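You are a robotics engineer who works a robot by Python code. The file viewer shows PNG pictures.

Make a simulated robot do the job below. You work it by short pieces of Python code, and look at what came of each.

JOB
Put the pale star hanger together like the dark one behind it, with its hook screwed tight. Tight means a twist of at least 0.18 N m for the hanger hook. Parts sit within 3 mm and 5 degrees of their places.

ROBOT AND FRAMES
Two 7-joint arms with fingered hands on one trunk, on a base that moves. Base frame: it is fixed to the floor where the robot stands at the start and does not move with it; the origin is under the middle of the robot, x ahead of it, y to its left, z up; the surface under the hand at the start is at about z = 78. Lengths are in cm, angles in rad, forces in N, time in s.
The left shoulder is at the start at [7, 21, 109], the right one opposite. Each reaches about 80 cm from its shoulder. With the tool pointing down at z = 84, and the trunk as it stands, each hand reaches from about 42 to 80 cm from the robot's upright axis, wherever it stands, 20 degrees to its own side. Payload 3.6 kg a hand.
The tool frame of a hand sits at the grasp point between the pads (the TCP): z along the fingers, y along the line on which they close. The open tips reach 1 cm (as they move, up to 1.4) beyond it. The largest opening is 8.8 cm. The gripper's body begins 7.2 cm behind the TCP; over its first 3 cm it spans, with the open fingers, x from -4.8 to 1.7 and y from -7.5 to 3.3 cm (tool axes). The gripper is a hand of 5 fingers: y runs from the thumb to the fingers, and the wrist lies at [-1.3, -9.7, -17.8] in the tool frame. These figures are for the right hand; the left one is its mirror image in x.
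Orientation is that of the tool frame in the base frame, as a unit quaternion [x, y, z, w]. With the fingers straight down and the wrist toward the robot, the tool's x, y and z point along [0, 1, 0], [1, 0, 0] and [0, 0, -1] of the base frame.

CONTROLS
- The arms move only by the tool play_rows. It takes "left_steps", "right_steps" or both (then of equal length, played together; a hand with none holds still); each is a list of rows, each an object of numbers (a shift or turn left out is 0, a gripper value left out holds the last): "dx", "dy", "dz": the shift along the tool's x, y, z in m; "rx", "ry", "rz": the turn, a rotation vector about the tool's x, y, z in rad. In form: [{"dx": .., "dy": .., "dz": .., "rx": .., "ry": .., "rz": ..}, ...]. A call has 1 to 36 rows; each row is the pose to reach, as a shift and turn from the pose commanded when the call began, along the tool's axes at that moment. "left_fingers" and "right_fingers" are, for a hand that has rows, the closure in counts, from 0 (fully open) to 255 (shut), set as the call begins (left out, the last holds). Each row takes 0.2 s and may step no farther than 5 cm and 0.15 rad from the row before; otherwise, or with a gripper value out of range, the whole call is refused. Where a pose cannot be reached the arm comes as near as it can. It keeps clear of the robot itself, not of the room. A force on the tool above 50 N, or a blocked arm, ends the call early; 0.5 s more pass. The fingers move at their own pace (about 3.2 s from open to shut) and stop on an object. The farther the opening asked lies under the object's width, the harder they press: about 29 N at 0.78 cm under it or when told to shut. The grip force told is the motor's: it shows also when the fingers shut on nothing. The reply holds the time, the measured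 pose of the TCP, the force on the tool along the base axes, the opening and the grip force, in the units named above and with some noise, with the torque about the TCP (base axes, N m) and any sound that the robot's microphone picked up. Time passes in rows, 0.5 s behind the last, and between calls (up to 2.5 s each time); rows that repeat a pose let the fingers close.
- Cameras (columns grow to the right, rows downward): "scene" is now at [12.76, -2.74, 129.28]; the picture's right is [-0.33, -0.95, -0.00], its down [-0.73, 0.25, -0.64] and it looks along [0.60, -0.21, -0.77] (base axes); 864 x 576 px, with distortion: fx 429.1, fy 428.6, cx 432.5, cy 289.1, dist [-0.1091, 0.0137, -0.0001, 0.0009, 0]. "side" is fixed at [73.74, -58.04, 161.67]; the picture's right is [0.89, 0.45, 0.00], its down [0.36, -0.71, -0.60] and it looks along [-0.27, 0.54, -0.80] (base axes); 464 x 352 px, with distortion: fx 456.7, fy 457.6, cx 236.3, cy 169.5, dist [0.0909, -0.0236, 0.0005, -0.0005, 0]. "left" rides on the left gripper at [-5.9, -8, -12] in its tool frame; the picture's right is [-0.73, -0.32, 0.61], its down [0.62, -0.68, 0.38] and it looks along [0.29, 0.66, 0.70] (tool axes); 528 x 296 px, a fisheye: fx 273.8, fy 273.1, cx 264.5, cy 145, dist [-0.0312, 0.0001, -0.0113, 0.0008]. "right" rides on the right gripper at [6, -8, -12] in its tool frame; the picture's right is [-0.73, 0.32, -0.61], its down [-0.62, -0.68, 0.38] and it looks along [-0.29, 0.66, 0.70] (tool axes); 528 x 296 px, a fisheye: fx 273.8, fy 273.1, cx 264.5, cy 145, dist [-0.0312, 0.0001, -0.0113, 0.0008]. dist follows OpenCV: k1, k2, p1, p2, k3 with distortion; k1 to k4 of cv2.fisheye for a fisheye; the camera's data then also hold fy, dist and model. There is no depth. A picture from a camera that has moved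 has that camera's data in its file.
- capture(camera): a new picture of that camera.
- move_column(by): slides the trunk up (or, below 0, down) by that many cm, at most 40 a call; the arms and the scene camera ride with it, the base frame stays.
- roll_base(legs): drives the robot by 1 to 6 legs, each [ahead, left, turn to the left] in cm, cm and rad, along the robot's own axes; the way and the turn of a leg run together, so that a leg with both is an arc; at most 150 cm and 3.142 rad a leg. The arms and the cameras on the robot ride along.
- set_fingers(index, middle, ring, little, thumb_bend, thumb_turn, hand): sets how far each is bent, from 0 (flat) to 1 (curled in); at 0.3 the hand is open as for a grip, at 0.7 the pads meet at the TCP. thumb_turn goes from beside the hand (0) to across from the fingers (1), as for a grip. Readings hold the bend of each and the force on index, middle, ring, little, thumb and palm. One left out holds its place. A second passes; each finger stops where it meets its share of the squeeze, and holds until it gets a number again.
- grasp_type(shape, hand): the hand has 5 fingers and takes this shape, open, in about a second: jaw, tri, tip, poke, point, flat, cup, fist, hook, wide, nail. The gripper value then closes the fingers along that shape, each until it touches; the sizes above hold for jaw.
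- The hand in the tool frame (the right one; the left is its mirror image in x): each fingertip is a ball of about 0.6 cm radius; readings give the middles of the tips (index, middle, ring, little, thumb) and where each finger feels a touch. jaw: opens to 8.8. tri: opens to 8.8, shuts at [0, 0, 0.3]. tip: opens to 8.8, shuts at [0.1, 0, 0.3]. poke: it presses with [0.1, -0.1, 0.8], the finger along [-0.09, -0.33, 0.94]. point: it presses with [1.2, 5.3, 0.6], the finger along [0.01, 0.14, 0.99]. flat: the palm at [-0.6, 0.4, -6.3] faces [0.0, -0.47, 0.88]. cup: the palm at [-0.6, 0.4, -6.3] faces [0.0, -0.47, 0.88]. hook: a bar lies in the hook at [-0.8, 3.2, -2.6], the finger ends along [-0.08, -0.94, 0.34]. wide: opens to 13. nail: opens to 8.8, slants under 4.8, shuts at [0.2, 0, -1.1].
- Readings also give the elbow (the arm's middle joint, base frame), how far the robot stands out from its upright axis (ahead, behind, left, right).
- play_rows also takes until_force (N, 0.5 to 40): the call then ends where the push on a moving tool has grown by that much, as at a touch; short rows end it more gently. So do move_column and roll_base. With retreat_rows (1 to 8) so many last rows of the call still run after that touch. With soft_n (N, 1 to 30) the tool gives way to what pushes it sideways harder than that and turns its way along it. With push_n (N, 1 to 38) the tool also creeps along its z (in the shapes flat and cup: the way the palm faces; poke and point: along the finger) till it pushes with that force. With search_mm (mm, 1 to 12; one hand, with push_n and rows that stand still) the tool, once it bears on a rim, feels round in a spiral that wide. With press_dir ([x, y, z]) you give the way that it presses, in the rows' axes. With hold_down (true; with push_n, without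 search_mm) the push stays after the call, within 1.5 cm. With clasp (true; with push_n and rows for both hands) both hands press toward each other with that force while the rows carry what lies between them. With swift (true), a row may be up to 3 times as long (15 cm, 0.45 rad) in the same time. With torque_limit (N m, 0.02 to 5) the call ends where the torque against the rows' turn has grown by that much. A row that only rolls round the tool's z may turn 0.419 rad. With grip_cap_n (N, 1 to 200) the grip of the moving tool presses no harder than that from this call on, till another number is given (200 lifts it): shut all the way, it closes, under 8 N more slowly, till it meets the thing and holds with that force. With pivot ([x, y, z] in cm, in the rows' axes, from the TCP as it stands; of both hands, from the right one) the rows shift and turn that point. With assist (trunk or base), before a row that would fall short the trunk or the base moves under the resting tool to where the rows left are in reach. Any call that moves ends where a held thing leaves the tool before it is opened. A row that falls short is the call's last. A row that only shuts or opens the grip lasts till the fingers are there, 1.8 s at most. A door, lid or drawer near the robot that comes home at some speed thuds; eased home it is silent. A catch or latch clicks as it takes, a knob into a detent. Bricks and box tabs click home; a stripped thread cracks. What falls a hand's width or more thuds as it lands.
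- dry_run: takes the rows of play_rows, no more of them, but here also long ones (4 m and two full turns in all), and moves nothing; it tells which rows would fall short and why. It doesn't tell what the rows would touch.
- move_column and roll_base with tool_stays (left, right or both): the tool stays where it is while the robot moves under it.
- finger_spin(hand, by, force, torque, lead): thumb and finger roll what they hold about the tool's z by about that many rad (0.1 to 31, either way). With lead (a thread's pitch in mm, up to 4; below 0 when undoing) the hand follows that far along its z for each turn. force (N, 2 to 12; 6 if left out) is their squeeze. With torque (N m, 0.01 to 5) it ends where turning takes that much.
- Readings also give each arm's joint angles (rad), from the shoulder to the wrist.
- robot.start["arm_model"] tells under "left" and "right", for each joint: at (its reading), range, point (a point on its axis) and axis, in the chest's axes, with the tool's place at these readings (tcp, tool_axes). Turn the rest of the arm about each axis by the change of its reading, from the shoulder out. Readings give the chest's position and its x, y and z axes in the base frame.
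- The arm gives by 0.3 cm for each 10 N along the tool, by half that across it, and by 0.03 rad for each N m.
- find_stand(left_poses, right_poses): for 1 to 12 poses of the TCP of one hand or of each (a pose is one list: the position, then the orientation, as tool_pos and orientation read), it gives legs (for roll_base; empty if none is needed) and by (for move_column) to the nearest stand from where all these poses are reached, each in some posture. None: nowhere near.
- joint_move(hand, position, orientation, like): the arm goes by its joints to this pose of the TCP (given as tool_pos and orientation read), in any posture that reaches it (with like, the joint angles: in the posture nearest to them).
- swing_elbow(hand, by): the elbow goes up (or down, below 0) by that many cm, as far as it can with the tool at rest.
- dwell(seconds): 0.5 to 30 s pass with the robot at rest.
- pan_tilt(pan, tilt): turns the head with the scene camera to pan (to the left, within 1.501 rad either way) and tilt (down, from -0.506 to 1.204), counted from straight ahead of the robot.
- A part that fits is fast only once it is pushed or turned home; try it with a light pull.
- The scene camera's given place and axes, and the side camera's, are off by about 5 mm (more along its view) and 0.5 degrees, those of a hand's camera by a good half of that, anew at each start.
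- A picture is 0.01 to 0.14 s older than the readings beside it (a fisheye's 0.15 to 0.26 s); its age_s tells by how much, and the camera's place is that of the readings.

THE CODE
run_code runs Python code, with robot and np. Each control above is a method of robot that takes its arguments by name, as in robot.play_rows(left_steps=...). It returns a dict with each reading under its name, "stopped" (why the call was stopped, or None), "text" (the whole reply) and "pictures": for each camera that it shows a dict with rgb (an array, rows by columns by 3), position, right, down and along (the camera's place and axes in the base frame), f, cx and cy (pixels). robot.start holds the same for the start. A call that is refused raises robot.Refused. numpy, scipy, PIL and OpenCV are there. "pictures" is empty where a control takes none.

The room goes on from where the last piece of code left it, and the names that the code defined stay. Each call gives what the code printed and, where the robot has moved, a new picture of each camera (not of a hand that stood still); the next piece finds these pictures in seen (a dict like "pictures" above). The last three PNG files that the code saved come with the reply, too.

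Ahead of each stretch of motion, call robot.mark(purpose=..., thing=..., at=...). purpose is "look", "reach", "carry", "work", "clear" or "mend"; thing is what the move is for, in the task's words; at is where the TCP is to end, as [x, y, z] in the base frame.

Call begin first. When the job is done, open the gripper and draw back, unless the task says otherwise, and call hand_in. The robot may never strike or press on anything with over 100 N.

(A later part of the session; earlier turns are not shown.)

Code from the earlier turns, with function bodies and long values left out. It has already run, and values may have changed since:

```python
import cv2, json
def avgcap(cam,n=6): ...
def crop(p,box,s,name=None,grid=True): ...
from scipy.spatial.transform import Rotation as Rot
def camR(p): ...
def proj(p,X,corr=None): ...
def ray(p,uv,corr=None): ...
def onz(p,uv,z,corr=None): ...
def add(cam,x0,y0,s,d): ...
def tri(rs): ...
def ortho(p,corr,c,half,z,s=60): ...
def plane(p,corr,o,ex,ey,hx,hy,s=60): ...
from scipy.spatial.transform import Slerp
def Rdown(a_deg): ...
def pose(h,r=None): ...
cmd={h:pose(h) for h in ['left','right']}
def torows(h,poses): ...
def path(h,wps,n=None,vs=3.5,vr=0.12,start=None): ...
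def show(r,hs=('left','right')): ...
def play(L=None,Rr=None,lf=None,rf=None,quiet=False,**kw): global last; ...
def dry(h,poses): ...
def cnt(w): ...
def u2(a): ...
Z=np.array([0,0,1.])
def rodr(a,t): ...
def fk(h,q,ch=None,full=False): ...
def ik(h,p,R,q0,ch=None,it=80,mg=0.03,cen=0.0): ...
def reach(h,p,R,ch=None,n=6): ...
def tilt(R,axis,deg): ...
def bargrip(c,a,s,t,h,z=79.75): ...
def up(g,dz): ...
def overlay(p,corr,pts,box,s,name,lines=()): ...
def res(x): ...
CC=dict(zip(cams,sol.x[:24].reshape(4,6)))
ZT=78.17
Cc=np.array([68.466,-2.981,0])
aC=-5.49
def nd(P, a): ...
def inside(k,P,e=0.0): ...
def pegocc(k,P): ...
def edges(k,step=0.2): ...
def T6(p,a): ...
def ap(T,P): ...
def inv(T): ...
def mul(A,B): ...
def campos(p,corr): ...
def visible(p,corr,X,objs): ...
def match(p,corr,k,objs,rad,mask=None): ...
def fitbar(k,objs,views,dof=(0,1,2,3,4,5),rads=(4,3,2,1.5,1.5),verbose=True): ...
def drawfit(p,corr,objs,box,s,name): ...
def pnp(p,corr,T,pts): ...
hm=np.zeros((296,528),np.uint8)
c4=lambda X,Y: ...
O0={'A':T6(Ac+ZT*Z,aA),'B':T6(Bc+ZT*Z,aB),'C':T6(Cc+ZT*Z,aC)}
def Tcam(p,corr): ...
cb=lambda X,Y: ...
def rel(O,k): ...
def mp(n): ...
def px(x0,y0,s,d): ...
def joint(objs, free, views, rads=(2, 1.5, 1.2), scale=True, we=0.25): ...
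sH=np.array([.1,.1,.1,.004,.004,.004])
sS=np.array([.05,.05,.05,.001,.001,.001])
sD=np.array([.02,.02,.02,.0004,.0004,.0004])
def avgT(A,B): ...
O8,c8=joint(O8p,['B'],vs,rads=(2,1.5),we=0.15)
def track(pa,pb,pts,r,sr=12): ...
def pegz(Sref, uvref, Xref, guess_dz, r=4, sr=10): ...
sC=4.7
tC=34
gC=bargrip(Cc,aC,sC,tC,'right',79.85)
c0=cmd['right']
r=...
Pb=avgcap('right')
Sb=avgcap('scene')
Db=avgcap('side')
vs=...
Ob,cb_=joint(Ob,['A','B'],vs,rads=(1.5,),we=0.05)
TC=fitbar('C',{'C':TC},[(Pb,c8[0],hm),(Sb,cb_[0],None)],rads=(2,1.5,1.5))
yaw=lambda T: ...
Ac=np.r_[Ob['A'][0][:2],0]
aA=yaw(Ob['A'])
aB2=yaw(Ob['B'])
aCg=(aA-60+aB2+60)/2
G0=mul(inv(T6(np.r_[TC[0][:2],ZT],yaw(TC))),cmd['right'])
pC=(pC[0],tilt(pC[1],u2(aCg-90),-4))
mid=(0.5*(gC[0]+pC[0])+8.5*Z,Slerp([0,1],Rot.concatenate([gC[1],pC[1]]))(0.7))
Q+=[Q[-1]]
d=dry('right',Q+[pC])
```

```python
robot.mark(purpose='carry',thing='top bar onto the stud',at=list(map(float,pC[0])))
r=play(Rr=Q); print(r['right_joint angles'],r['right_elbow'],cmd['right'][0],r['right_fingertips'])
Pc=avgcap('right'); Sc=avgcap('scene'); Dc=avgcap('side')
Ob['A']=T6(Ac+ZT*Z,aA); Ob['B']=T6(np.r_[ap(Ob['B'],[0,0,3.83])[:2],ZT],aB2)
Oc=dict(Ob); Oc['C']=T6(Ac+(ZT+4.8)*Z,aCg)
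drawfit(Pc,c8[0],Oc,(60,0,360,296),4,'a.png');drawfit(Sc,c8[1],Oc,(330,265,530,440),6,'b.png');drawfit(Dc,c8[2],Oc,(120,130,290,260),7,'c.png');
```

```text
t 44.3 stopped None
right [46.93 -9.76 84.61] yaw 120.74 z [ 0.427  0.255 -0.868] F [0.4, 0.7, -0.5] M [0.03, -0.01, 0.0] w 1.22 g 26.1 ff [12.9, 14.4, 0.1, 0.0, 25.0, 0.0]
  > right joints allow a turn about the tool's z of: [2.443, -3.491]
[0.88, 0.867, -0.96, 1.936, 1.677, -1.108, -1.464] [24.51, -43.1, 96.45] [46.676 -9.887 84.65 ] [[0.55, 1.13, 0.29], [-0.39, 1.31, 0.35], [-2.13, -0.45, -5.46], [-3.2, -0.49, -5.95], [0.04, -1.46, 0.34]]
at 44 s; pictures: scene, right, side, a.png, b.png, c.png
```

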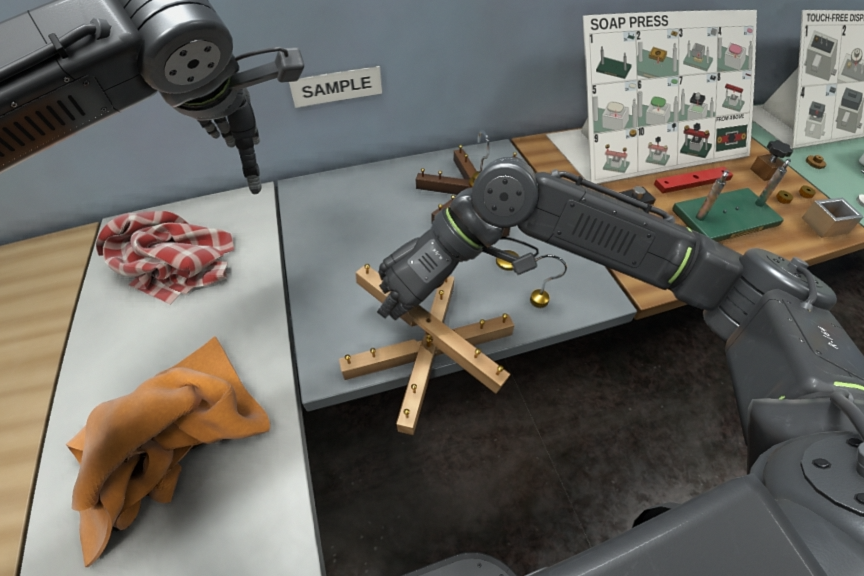

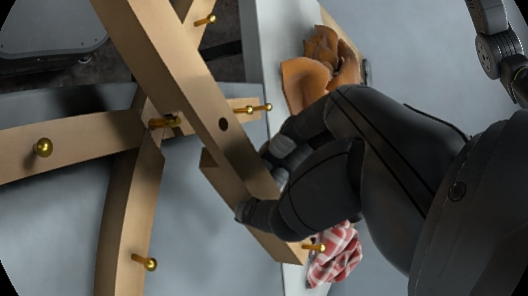

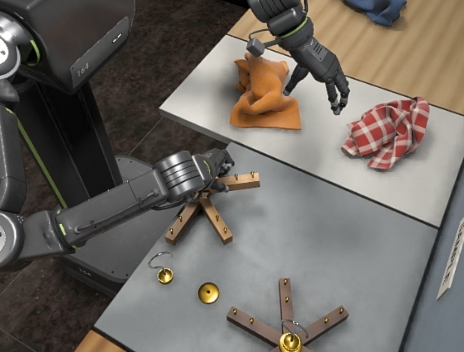

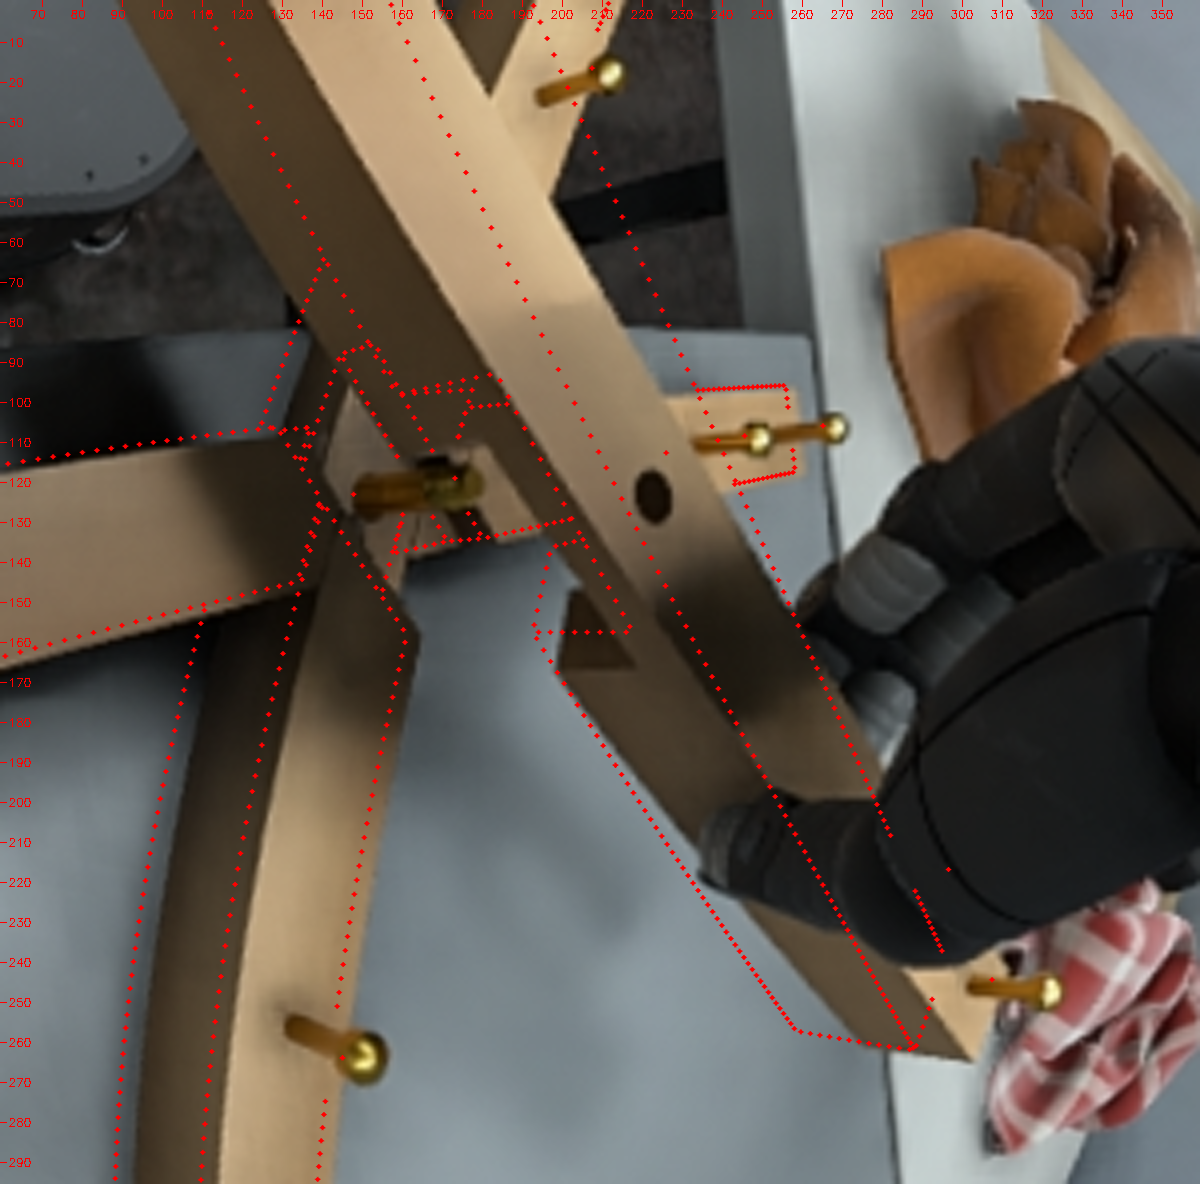

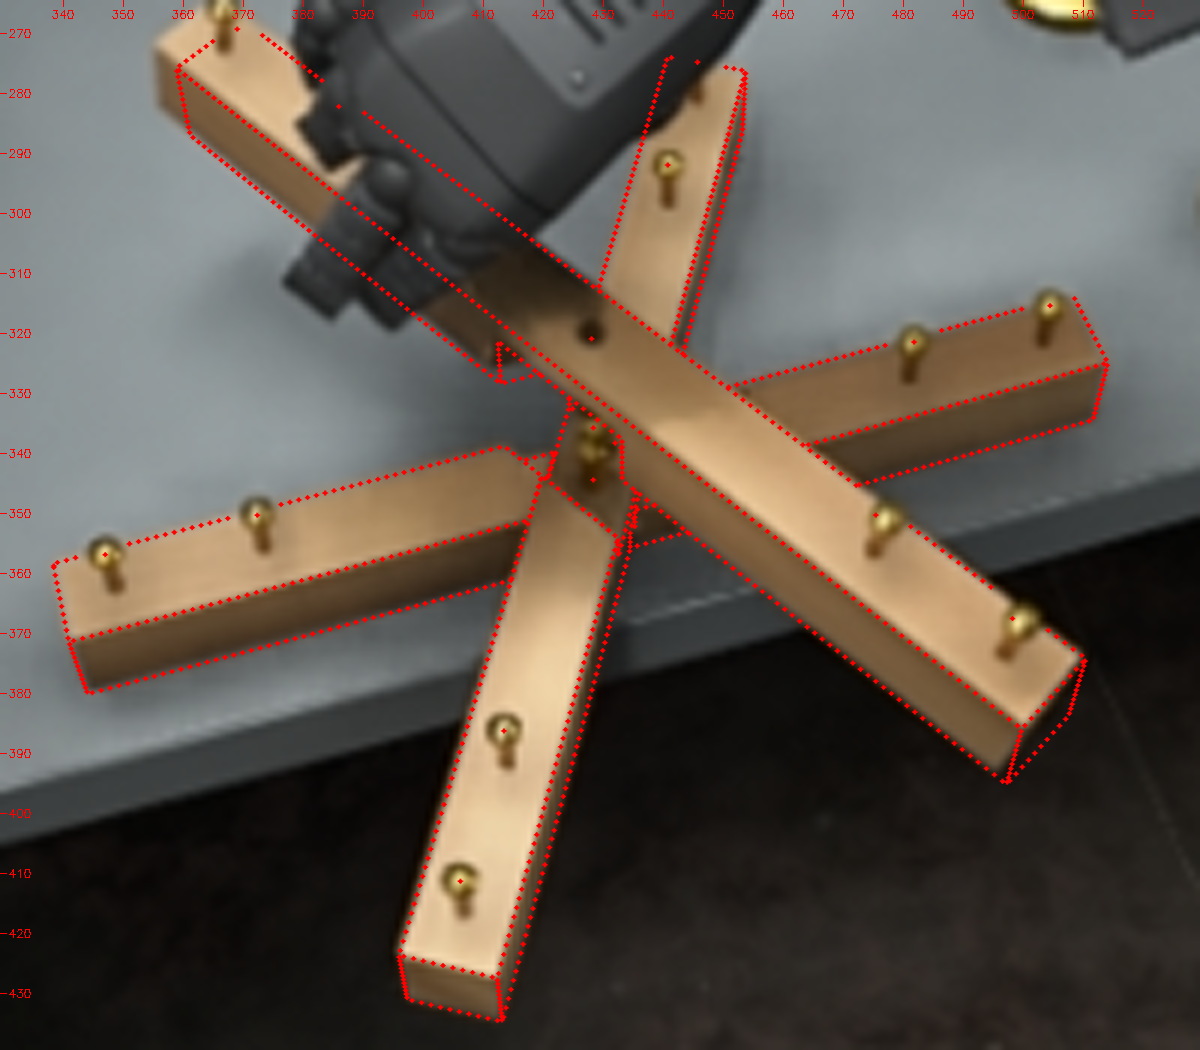

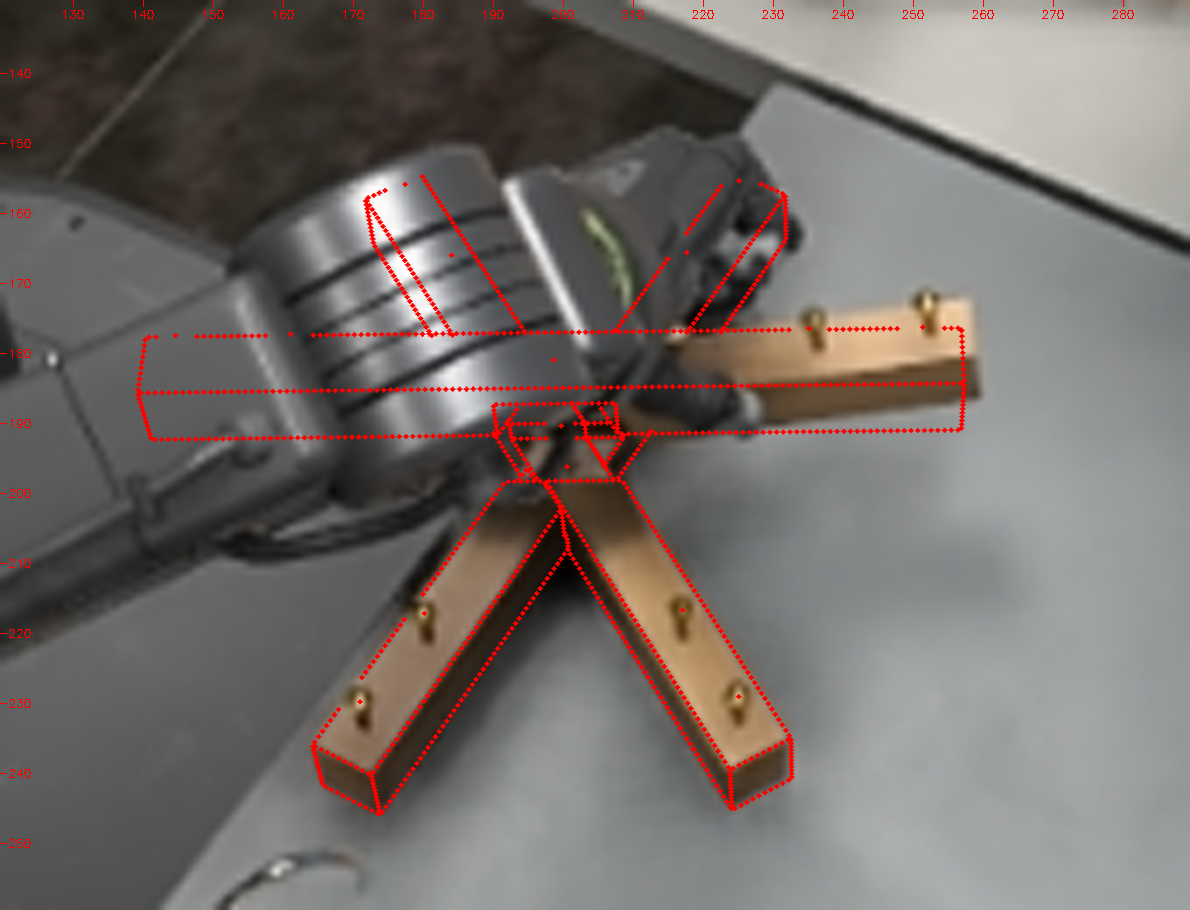

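```python
hmC=hm.copy(); hmC[0:140,275:]=1; hmC[225:,305:]=1
pts0=px(60,0,4,dict(Ch=(653,497),C4=(1045,992),B2=(608,74),B3=(361,1057),A2=(759,439),A1=(835,427))); pts0['A3']=np.array([43.3,147.0])
sm=np.zeros((576,864),np.uint8); cv2.fillPoly(sm,[np.array([(375,260),(375,318),(395,322),(420,306),(458,265)],np.int32)],1)
dm=np.zeros((352,464),np.uint8); dm[140:203,120:230]=1
vs=[dict(p=Pc,corr=c8[0],mask=hmC,sig=sH*1.5,pts=pts0),
    dict(p=Sc,corr=c8[1],sig=sS,mask=sm,rad=1.5,pts=px(330,265,6,dict(A1=(105,554),A2=(257,514),A3=(914,342),A4=(1050,305),B1=(460,880),B2=(504,730),B3=(668,165),Ch=(592,332),C2=(886,521),C1=(1021,621),C4=(222,9)))),
    dict(p=Dc,corr=CC['side'],sig=sD,mask=dm,rad=1.2,pts=px(120,130,7,dict(A3=(423,614),A4=(359,700),B3=(682,609),B4=(738,695),C3=(814,321),C4=(927,302))))]
Ocp,cc=joint(Oc,['C'],vs,rads=(2,),we=0.001); rel(Ocp,'C')
for v,c in zip(vs,cc): v['corr']=c
Oc,cc=joint(Ocp,['C'],vs,rads=(2,1.5),we=0.12); rel(Oc,'C'); print(ap(Oc['C'],[0,0,1.6])-Ac,ap(Ocp['C'],[0,0,1.6])-Ac); print(cc[0])
vsC=vs
drawfit(Pc,cc[0],Oc,(20,0,340,296),4,'a.png');
```

```text
scale [-0. -0.]
dcorr [-0.086 -0.092 -0.153 -0.002 -0.008 -0.002] {'Ch': [0.1, 0.2], 'C4': [-0.0, -3.1], 'B2': [-0.1, -0.1], 'B3': [0.1, -0.1], 'A2': [-0.1, 0.0], 'A1': [0.2, 0.4], 'A3': [-0.3, -0.1]}
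dcorr [-0.001  0.006 -0.006  0.    -0.     0.   ] {'A1': [0.0, -0.0], 'A2': [0.0, 0.1], 'A3': [-0.0, -0.1], 'A4': [-0.0, 0.0], 'B1': [0.0, 0.1], 'B2': [-0.0, 0.0], 'B3': [-0.1, -0.1], 'Ch': [-0.1, 0.2], 'C2': [0.0, -0.5], 'C1': [-0.0, 0.2], 'C4': [0.9, -0.2]}
dcorr [-0.002  0.005  0.001 -0.    -0.    -0.   ] {'A3': [0.1, -0.3], 'A4': [0.1, 0.1], 'B3': [0.0, -0.0], 'B4': [0.0, 0.1], 'C3': [-0.3, -0.1], 'C4': [-0.3, 0.9]}
rel C [ 0.108 -0.553  4.404] [-57.793  -6.059   2.517]
scale [ 0.002 -0.014]
dcorr [-0.015 -0.017 -0.012 -0.     0.001 -0.001] {'Ch': [0.7, 0.4], 'C4': [-1.0, -2.6], 'B2': [0.0, 0.1], 'B3': [0.0, -0.0], 'A2': [-0.2, 0.2], 'A1': [0.1, 0.5], 'A3': [-0.1, 0.0]}
dcorr [-0.01   0.004  0.004  0.     0.     0.   ] {'A1': [0.0, 0.0], 'A2': [0.0, 0.1], 'A3': [-0.0, -0.1], 'A4': [-0.0, 0.0], 'B1': [0.1, 0.1], 'B2': [-0.0, 0.1], 'B3': [-0.1, -0.1], 'Ch': [-0.1, 0.1], 'C2': [-0.2, -0.6], 'C1': [-0.2, 0.0], 'C4': [1.0, -0.1]}
dcorr [-0.001  0.002  0.002 -0.    -0.     0.   ] {'A3': [0.2, -0.3], 'A4': [0.1, 0.1], 'B3': [0.0, -0.0], 'B4': [0.1, 0.0], 'C3': [-0.2, 0.0], 'C4': [-0.1, 1.1]}
rel C [ 0.088 -0.549  4.432] [-58.002  -5.644   2.076]
[ 0.444 -0.06  84.193] [ 0.446 -0.057 84.163]
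[ 0.043  0.112 -0.31  -0.008 -0.006  0.003]
at 44 s; pictures: a.png
```

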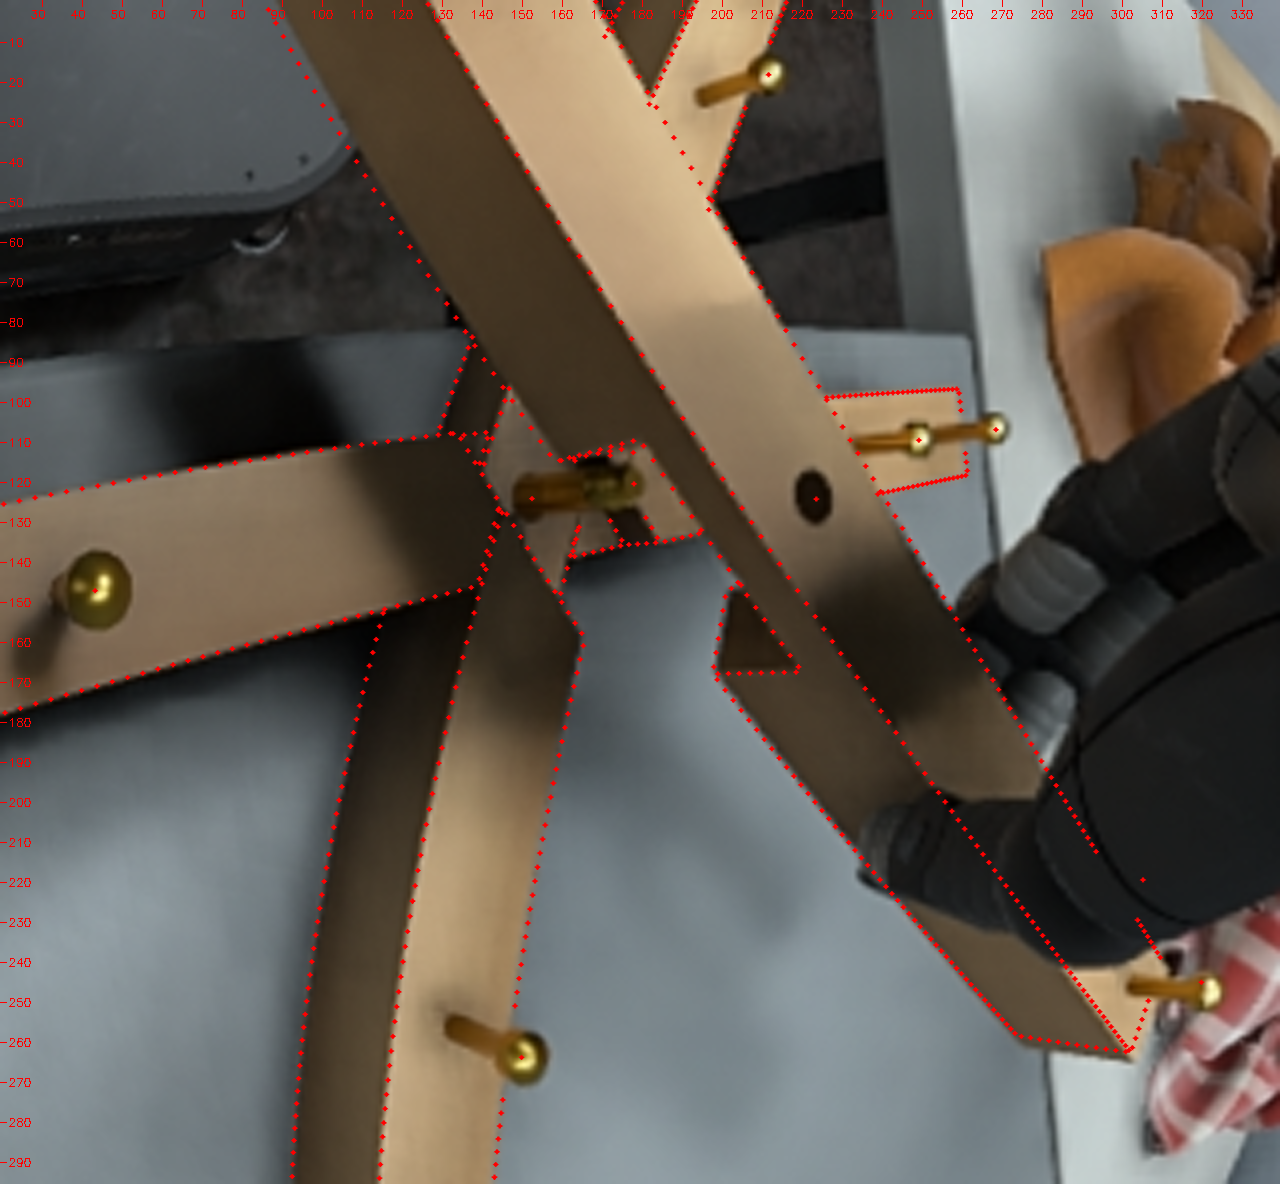

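```python
Tn=avgT(Oc['C'],Ocp['C']); pm=pose('right')
G=mul(inv(Tn),(pm[0]-0.2*(pm[0]-cmd['right'][0]),pm[1]))
Tgoal=T6(Ac+(ZT+2.75)*Z,aCg); Tgoal=(Tgoal[0],tilt(Tgoal[1],u2(aCg-90),1.0))
Q=path('right',[mul(Tgoal,G)],n=4); Q+=[Q[-1]]*2
r=play(Rr=Q); print(cmd['right'][0],r['right_fingertips'])
Pd=avgcap('right'); Sd=avgcap('scene'); Dd=avgcap('side')
Od=dict(Ob); Od['C']=Tgoal
drawfit(Pd,cc[0],Od,(30,0,340,296),4,'a.png');drawfit(Sd,cc[1],Od,(330,265,530,440),6,'b.png');drawfit(Dd,cc[2],Od,(120,130,290,260),7,'c.png');
```

```text
t 45.6 stopped None
right [46.67 -9.86 82.68] yaw 118.19 z [ 0.385  0.175 -0.906] F [-0.2, -0.4, 0.0] M [0.02, -0.03, 0.01] w 1.18 g 25.8 ff [12.8, 14.1, 0.1, 0.1, 24.7, 0.0]
  > right joints allow a turn about the tool's z of: [2.443, -3.316]
[46.535 -9.913 82.54 ] [[0.52, 1.34, 0.31], [-0.39, 1.31, 0.35], [-2.13, -0.45, -5.46], [-3.2, -0.49, -5.95], [0.04, -1.46, 0.34]]
at 46 s; pictures: scene, right, side, a.png, b.png, c.png
```

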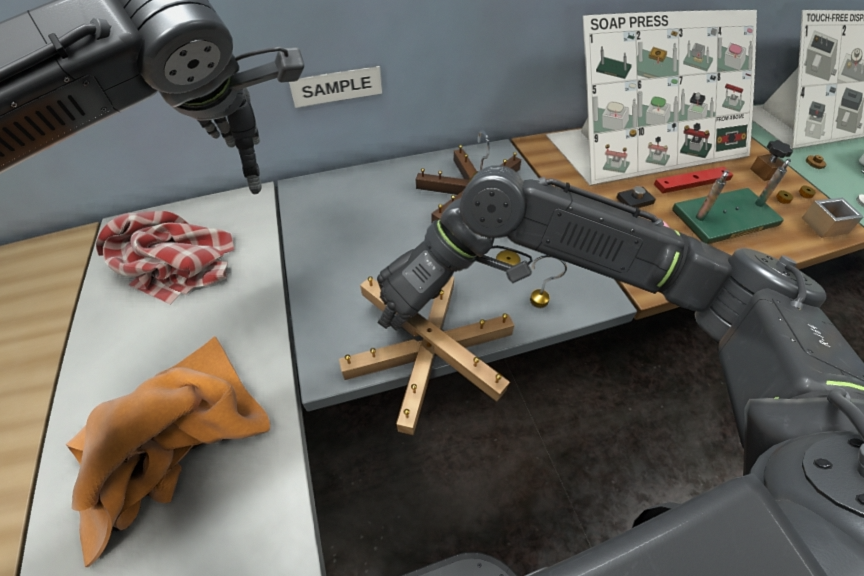

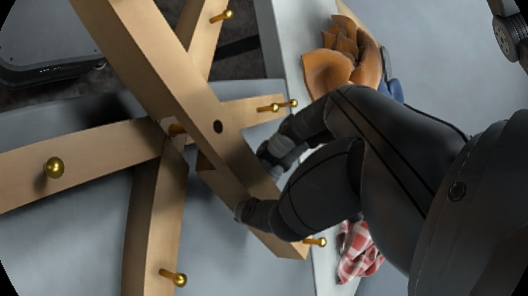

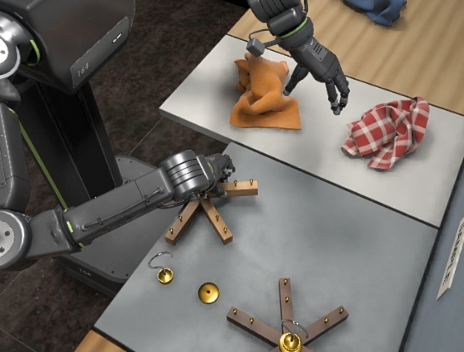

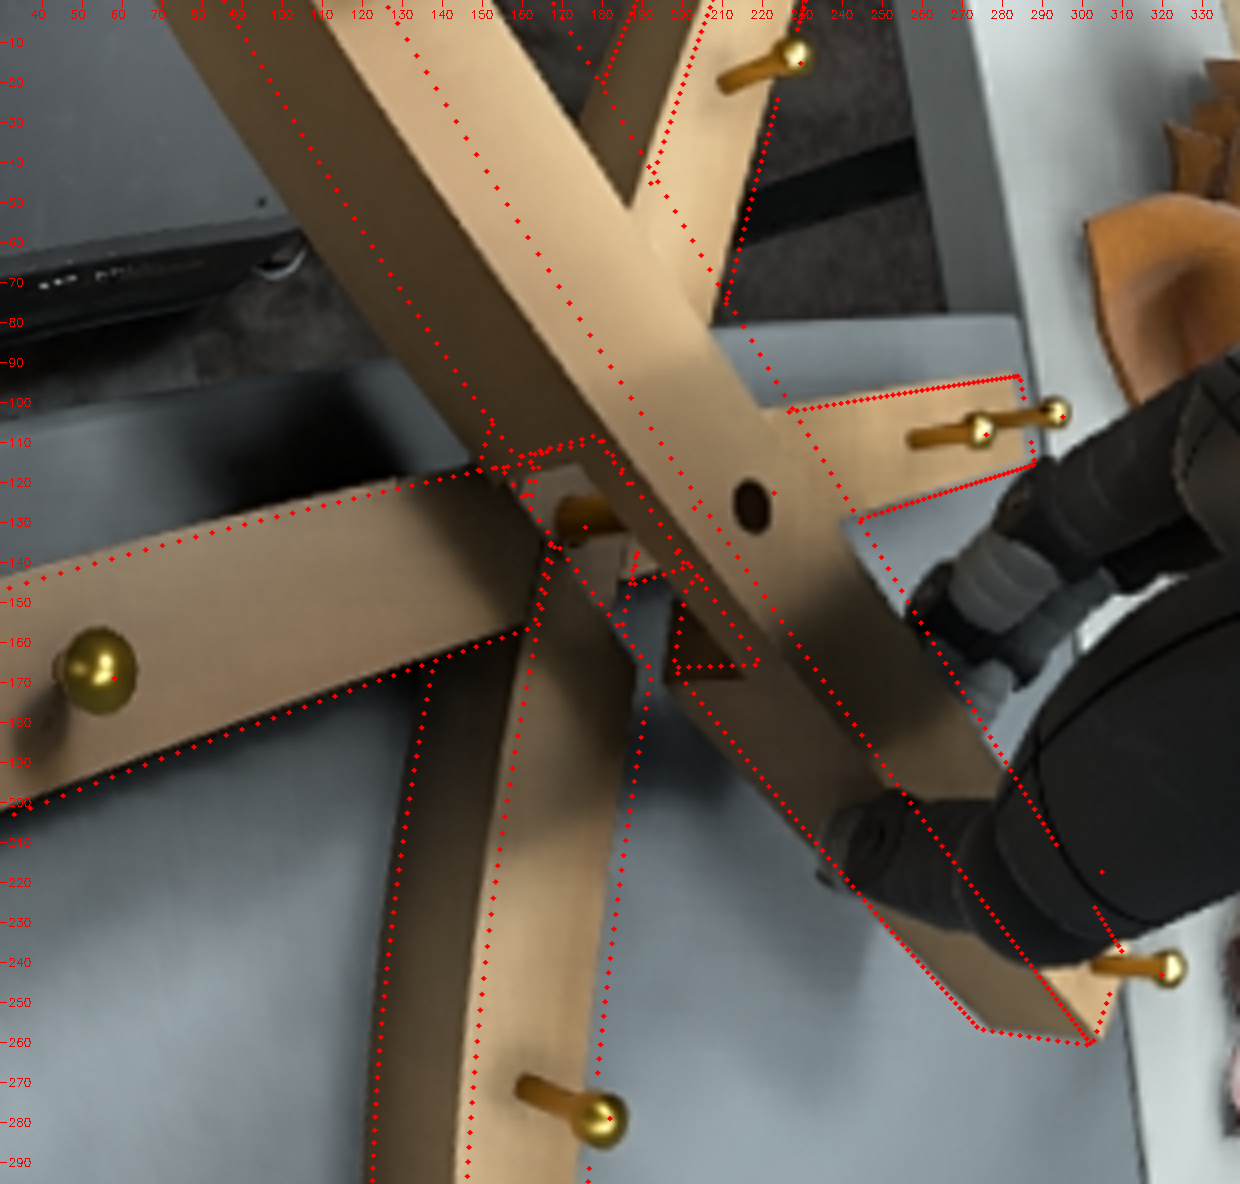

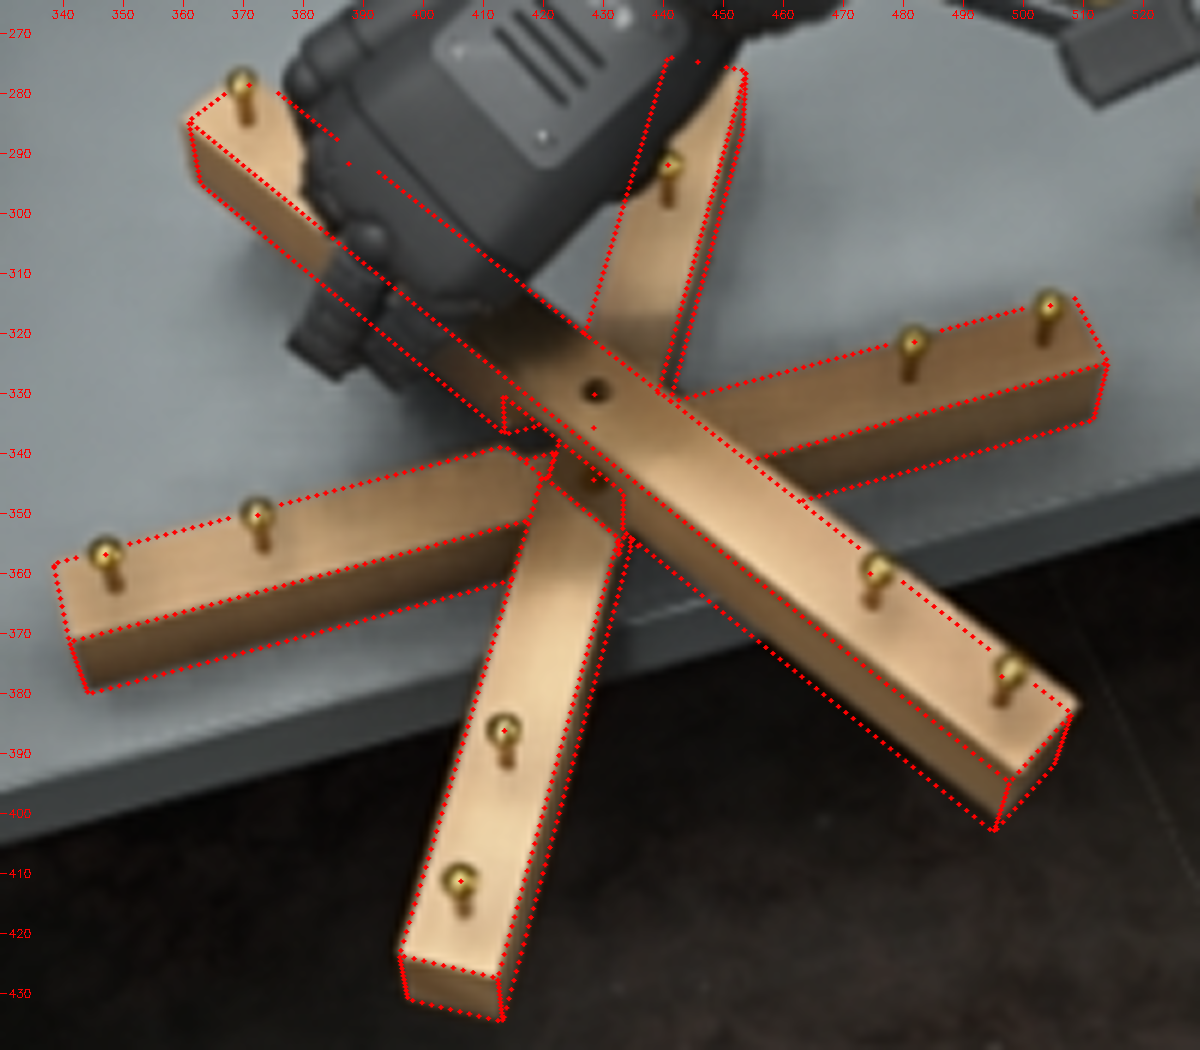

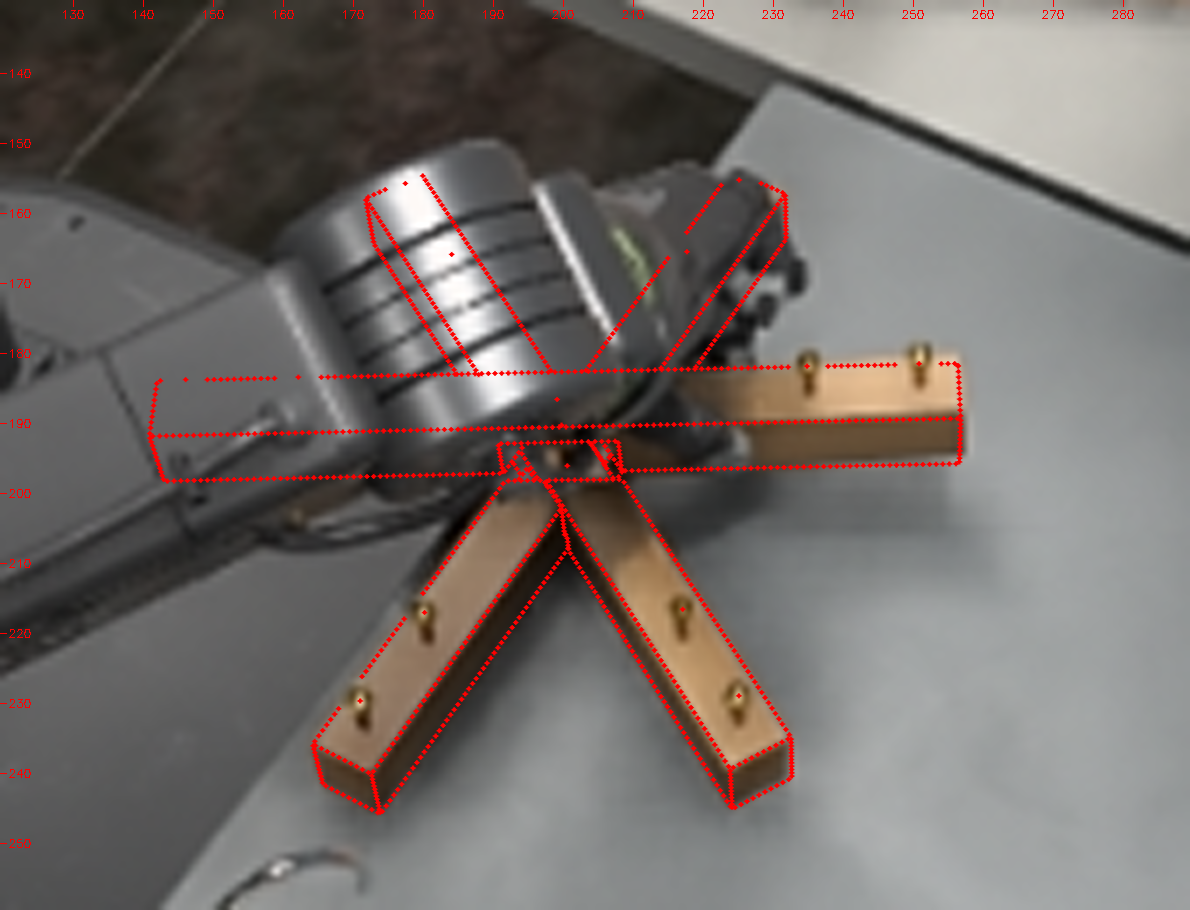

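```python
sm=np.zeros((576,864),np.uint8); cv2.fillPoly(sm,[np.array([(376,260),(375,328),(397,332),(420,312),(458,272)],np.int32)],1)
vs=[dict(p=Pd,corr=cc[0],mask=hmC,sig=sH*1.5,pts=px(30,0,4,dict(Ch=(752,506),C4=(1168,968),B2=(794,56),B3=(600,1119),A2=(980,430),A1=(1056,412),A3=(100,670)))),
    dict(p=Sd,corr=cc[1],sig=sS,mask=sm,rad=1.5,pts=px(330,265,6,dict(A1=(105,554),A2=(257,514),A3=(914,342),A4=(1050,305),B1=(460,880),B2=(504,730),Ch=(596,391),C2=(877,568),C1=(1011,669),C4=(242,83)))),
    dict(p=Dd,corr=CC['side'],sig=sD,mask=dm,rad=1.2,pts=px(120,130,7,dict(A3=(423,614),A4=(359,700),B3=(682,609),B4=(738,695),C3=(808,364),C4=(920,356))))]
Odp,cd=joint(Od,['C'],vs,rads=(2,),we=0.001); rel(Odp,'C')
for v,c in zip(vs,cd): v['corr']=c
Od,cd=joint(Odp,['C'],vs,rads=(2,1.5),we=0.12); rel(Od,'C'); print(ap(Od['C'],[0,0,1.6])-Ac,ap(Odp['C'],[0,0,1.6])-Ac); print(cd[0])
vsD=vs
```

```text
scale [0. 0.]
dcorr [-0.018  0.073  0.114  0.     0.007 -0.001] {'Ch': [-0.0, -0.0], 'C4': [-0.0, 0.0], 'B2': [0.0, -0.0], 'B3': [0.1, -0.3], 'A2': [-0.1, 0.0], 'A1': [0.1, 0.2], 'A3': [-0.1, 0.1]}
dcorr [ 0.003  0.004 -0.008  0.    -0.    -0.   ] {'A1': [0.0, -0.0], 'A2': [0.0, 0.1], 'A3': [0.0, -0.1], 'A4': [-0.0, 0.0], 'B1': [0.0, 0.1], 'B2': [-0.0, 0.0], 'Ch': [-0.0, -0.1], 'C2': [0.1, 0.0], 'C1': [-0.1, -0.0], 'C4': [-0.1, -0.1]}
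dcorr [ 0.001  0.004 -0.    -0.     0.    -0.   ] {'A3': [0.1, -0.2], 'A4': [0.0, 0.1], 'B3': [-0.1, 0.0], 'B4': [-0.0, 0.1], 'C3': [0.0, -0.1], 'C4': [-0.0, 0.1]}
rel C [-0.075 -0.269  2.565] [-58.602  -2.813  -0.407]
scale [0.006 0.002]
dcorr [ 0.001 -0.007  0.001 -0.     0.    -0.   ] {'Ch': [-0.0, 0.0], 'C4': [-0.0, -0.0], 'B2': [-0.0, 0.0], 'B3': [0.0, -0.2], 'A2': [-0.1, 0.1], 'A1': [0.0, 0.2], 'A3': [-0.2, 0.2]}
dcorr [-0.003  0.002 -0.009  0.     0.    -0.   ] {'A1': [0.1, 0.0], 'A2': [0.1, 0.1], 'A3': [0.0, -0.0], 'A4': [-0.0, 0.1], 'B1': [0.0, 0.1], 'B2': [-0.0, 0.0], 'Ch': [0.0, -0.1], 'C2': [0.1, 0.1], 'C1': [-0.2, 0.0], 'C4': [-0.1, -0.0]}
dcorr [-0.    -0.001 -0.001  0.    -0.     0.   ] {'A3': [0.1, -0.2], 'A4': [0.0, 0.2], 'B3': [-0.0, 0.1], 'B4': [-0.0, 0.1], 'C3': [0.0, -0.1], 'C4': [-0.0, 0.0]}
rel C [-0.099 -0.281  2.574] [-58.62   -2.795  -0.963]
[ 0.196 -0.124 82.342] [ 0.192 -0.113 82.333]
[ 0.025  0.178 -0.195 -0.008  0.001  0.003]
at 46 s; pictures: none, as the robot has not moved
```

```python
Tn=avgT(Od['C'],Odp['C']); pm=pose('right'); Gm=mul(inv(Tn),pm)
G=mul(inv(Tn),avgT(pm,cmd['right']))
def goalC(z,pit=0.5):
    T=T6(Ac+(ZT+z)*Z,aCg); R=tilt(T[1],u2(aCg-90),pit); return (T[0]+1.6*Z-R.apply(1.6*Z),R)
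Q=[mul(goalC(z),G) for z in (2.6,2.5,2.25,1.95,1.95)]
r=play(Rr=Q,until_force=3); print(cmd['right'][0],r['right_fingertips'])
Oe=dict(Ob); Oe['C']=mul(pose('right'),inv(Gm)); print(ap(Oe['C'],[0,0,1.6])-Ac)
Pe=avgcap('right'); Se=avgcap('scene'); De=avgcap('side')
drawfit(Pe,cd[0],Oe,(30,0,340,296),4,'a.png');drawfit(Se,cd[1],Oe,(330,265,530,440),6,'b.png');drawfit(De,cd[2],Oe,(120,130,290,260),7,'c.png');
```

```text
t 47.2 stopped None
right [46.43 -9.83 81.78] yaw 116.64 z [ 0.352  0.155 -0.923] F [-0.2, -0.1, -1.0] M [0.03, -0.01, -0.01] w 1.16 g 26.1 ff [11.4, 13.0, 0.1, 0.1, 24.4, 0.0]
  > right joints allow a turn about the tool's z of: [2.094, -3.316]
[46.49  -9.891 81.8  ] [[0.68, 1.24, 0.2], [-0.53, 1.3, 0.36], [-2.13, -0.45, -5.46], [-3.2, -0.49, -5.95], [0.04, -1.46, 0.34]]
[-0.126  0.028 81.636]
at 47 s; pictures: scene, right, side, a.png, b.png, c.png
```

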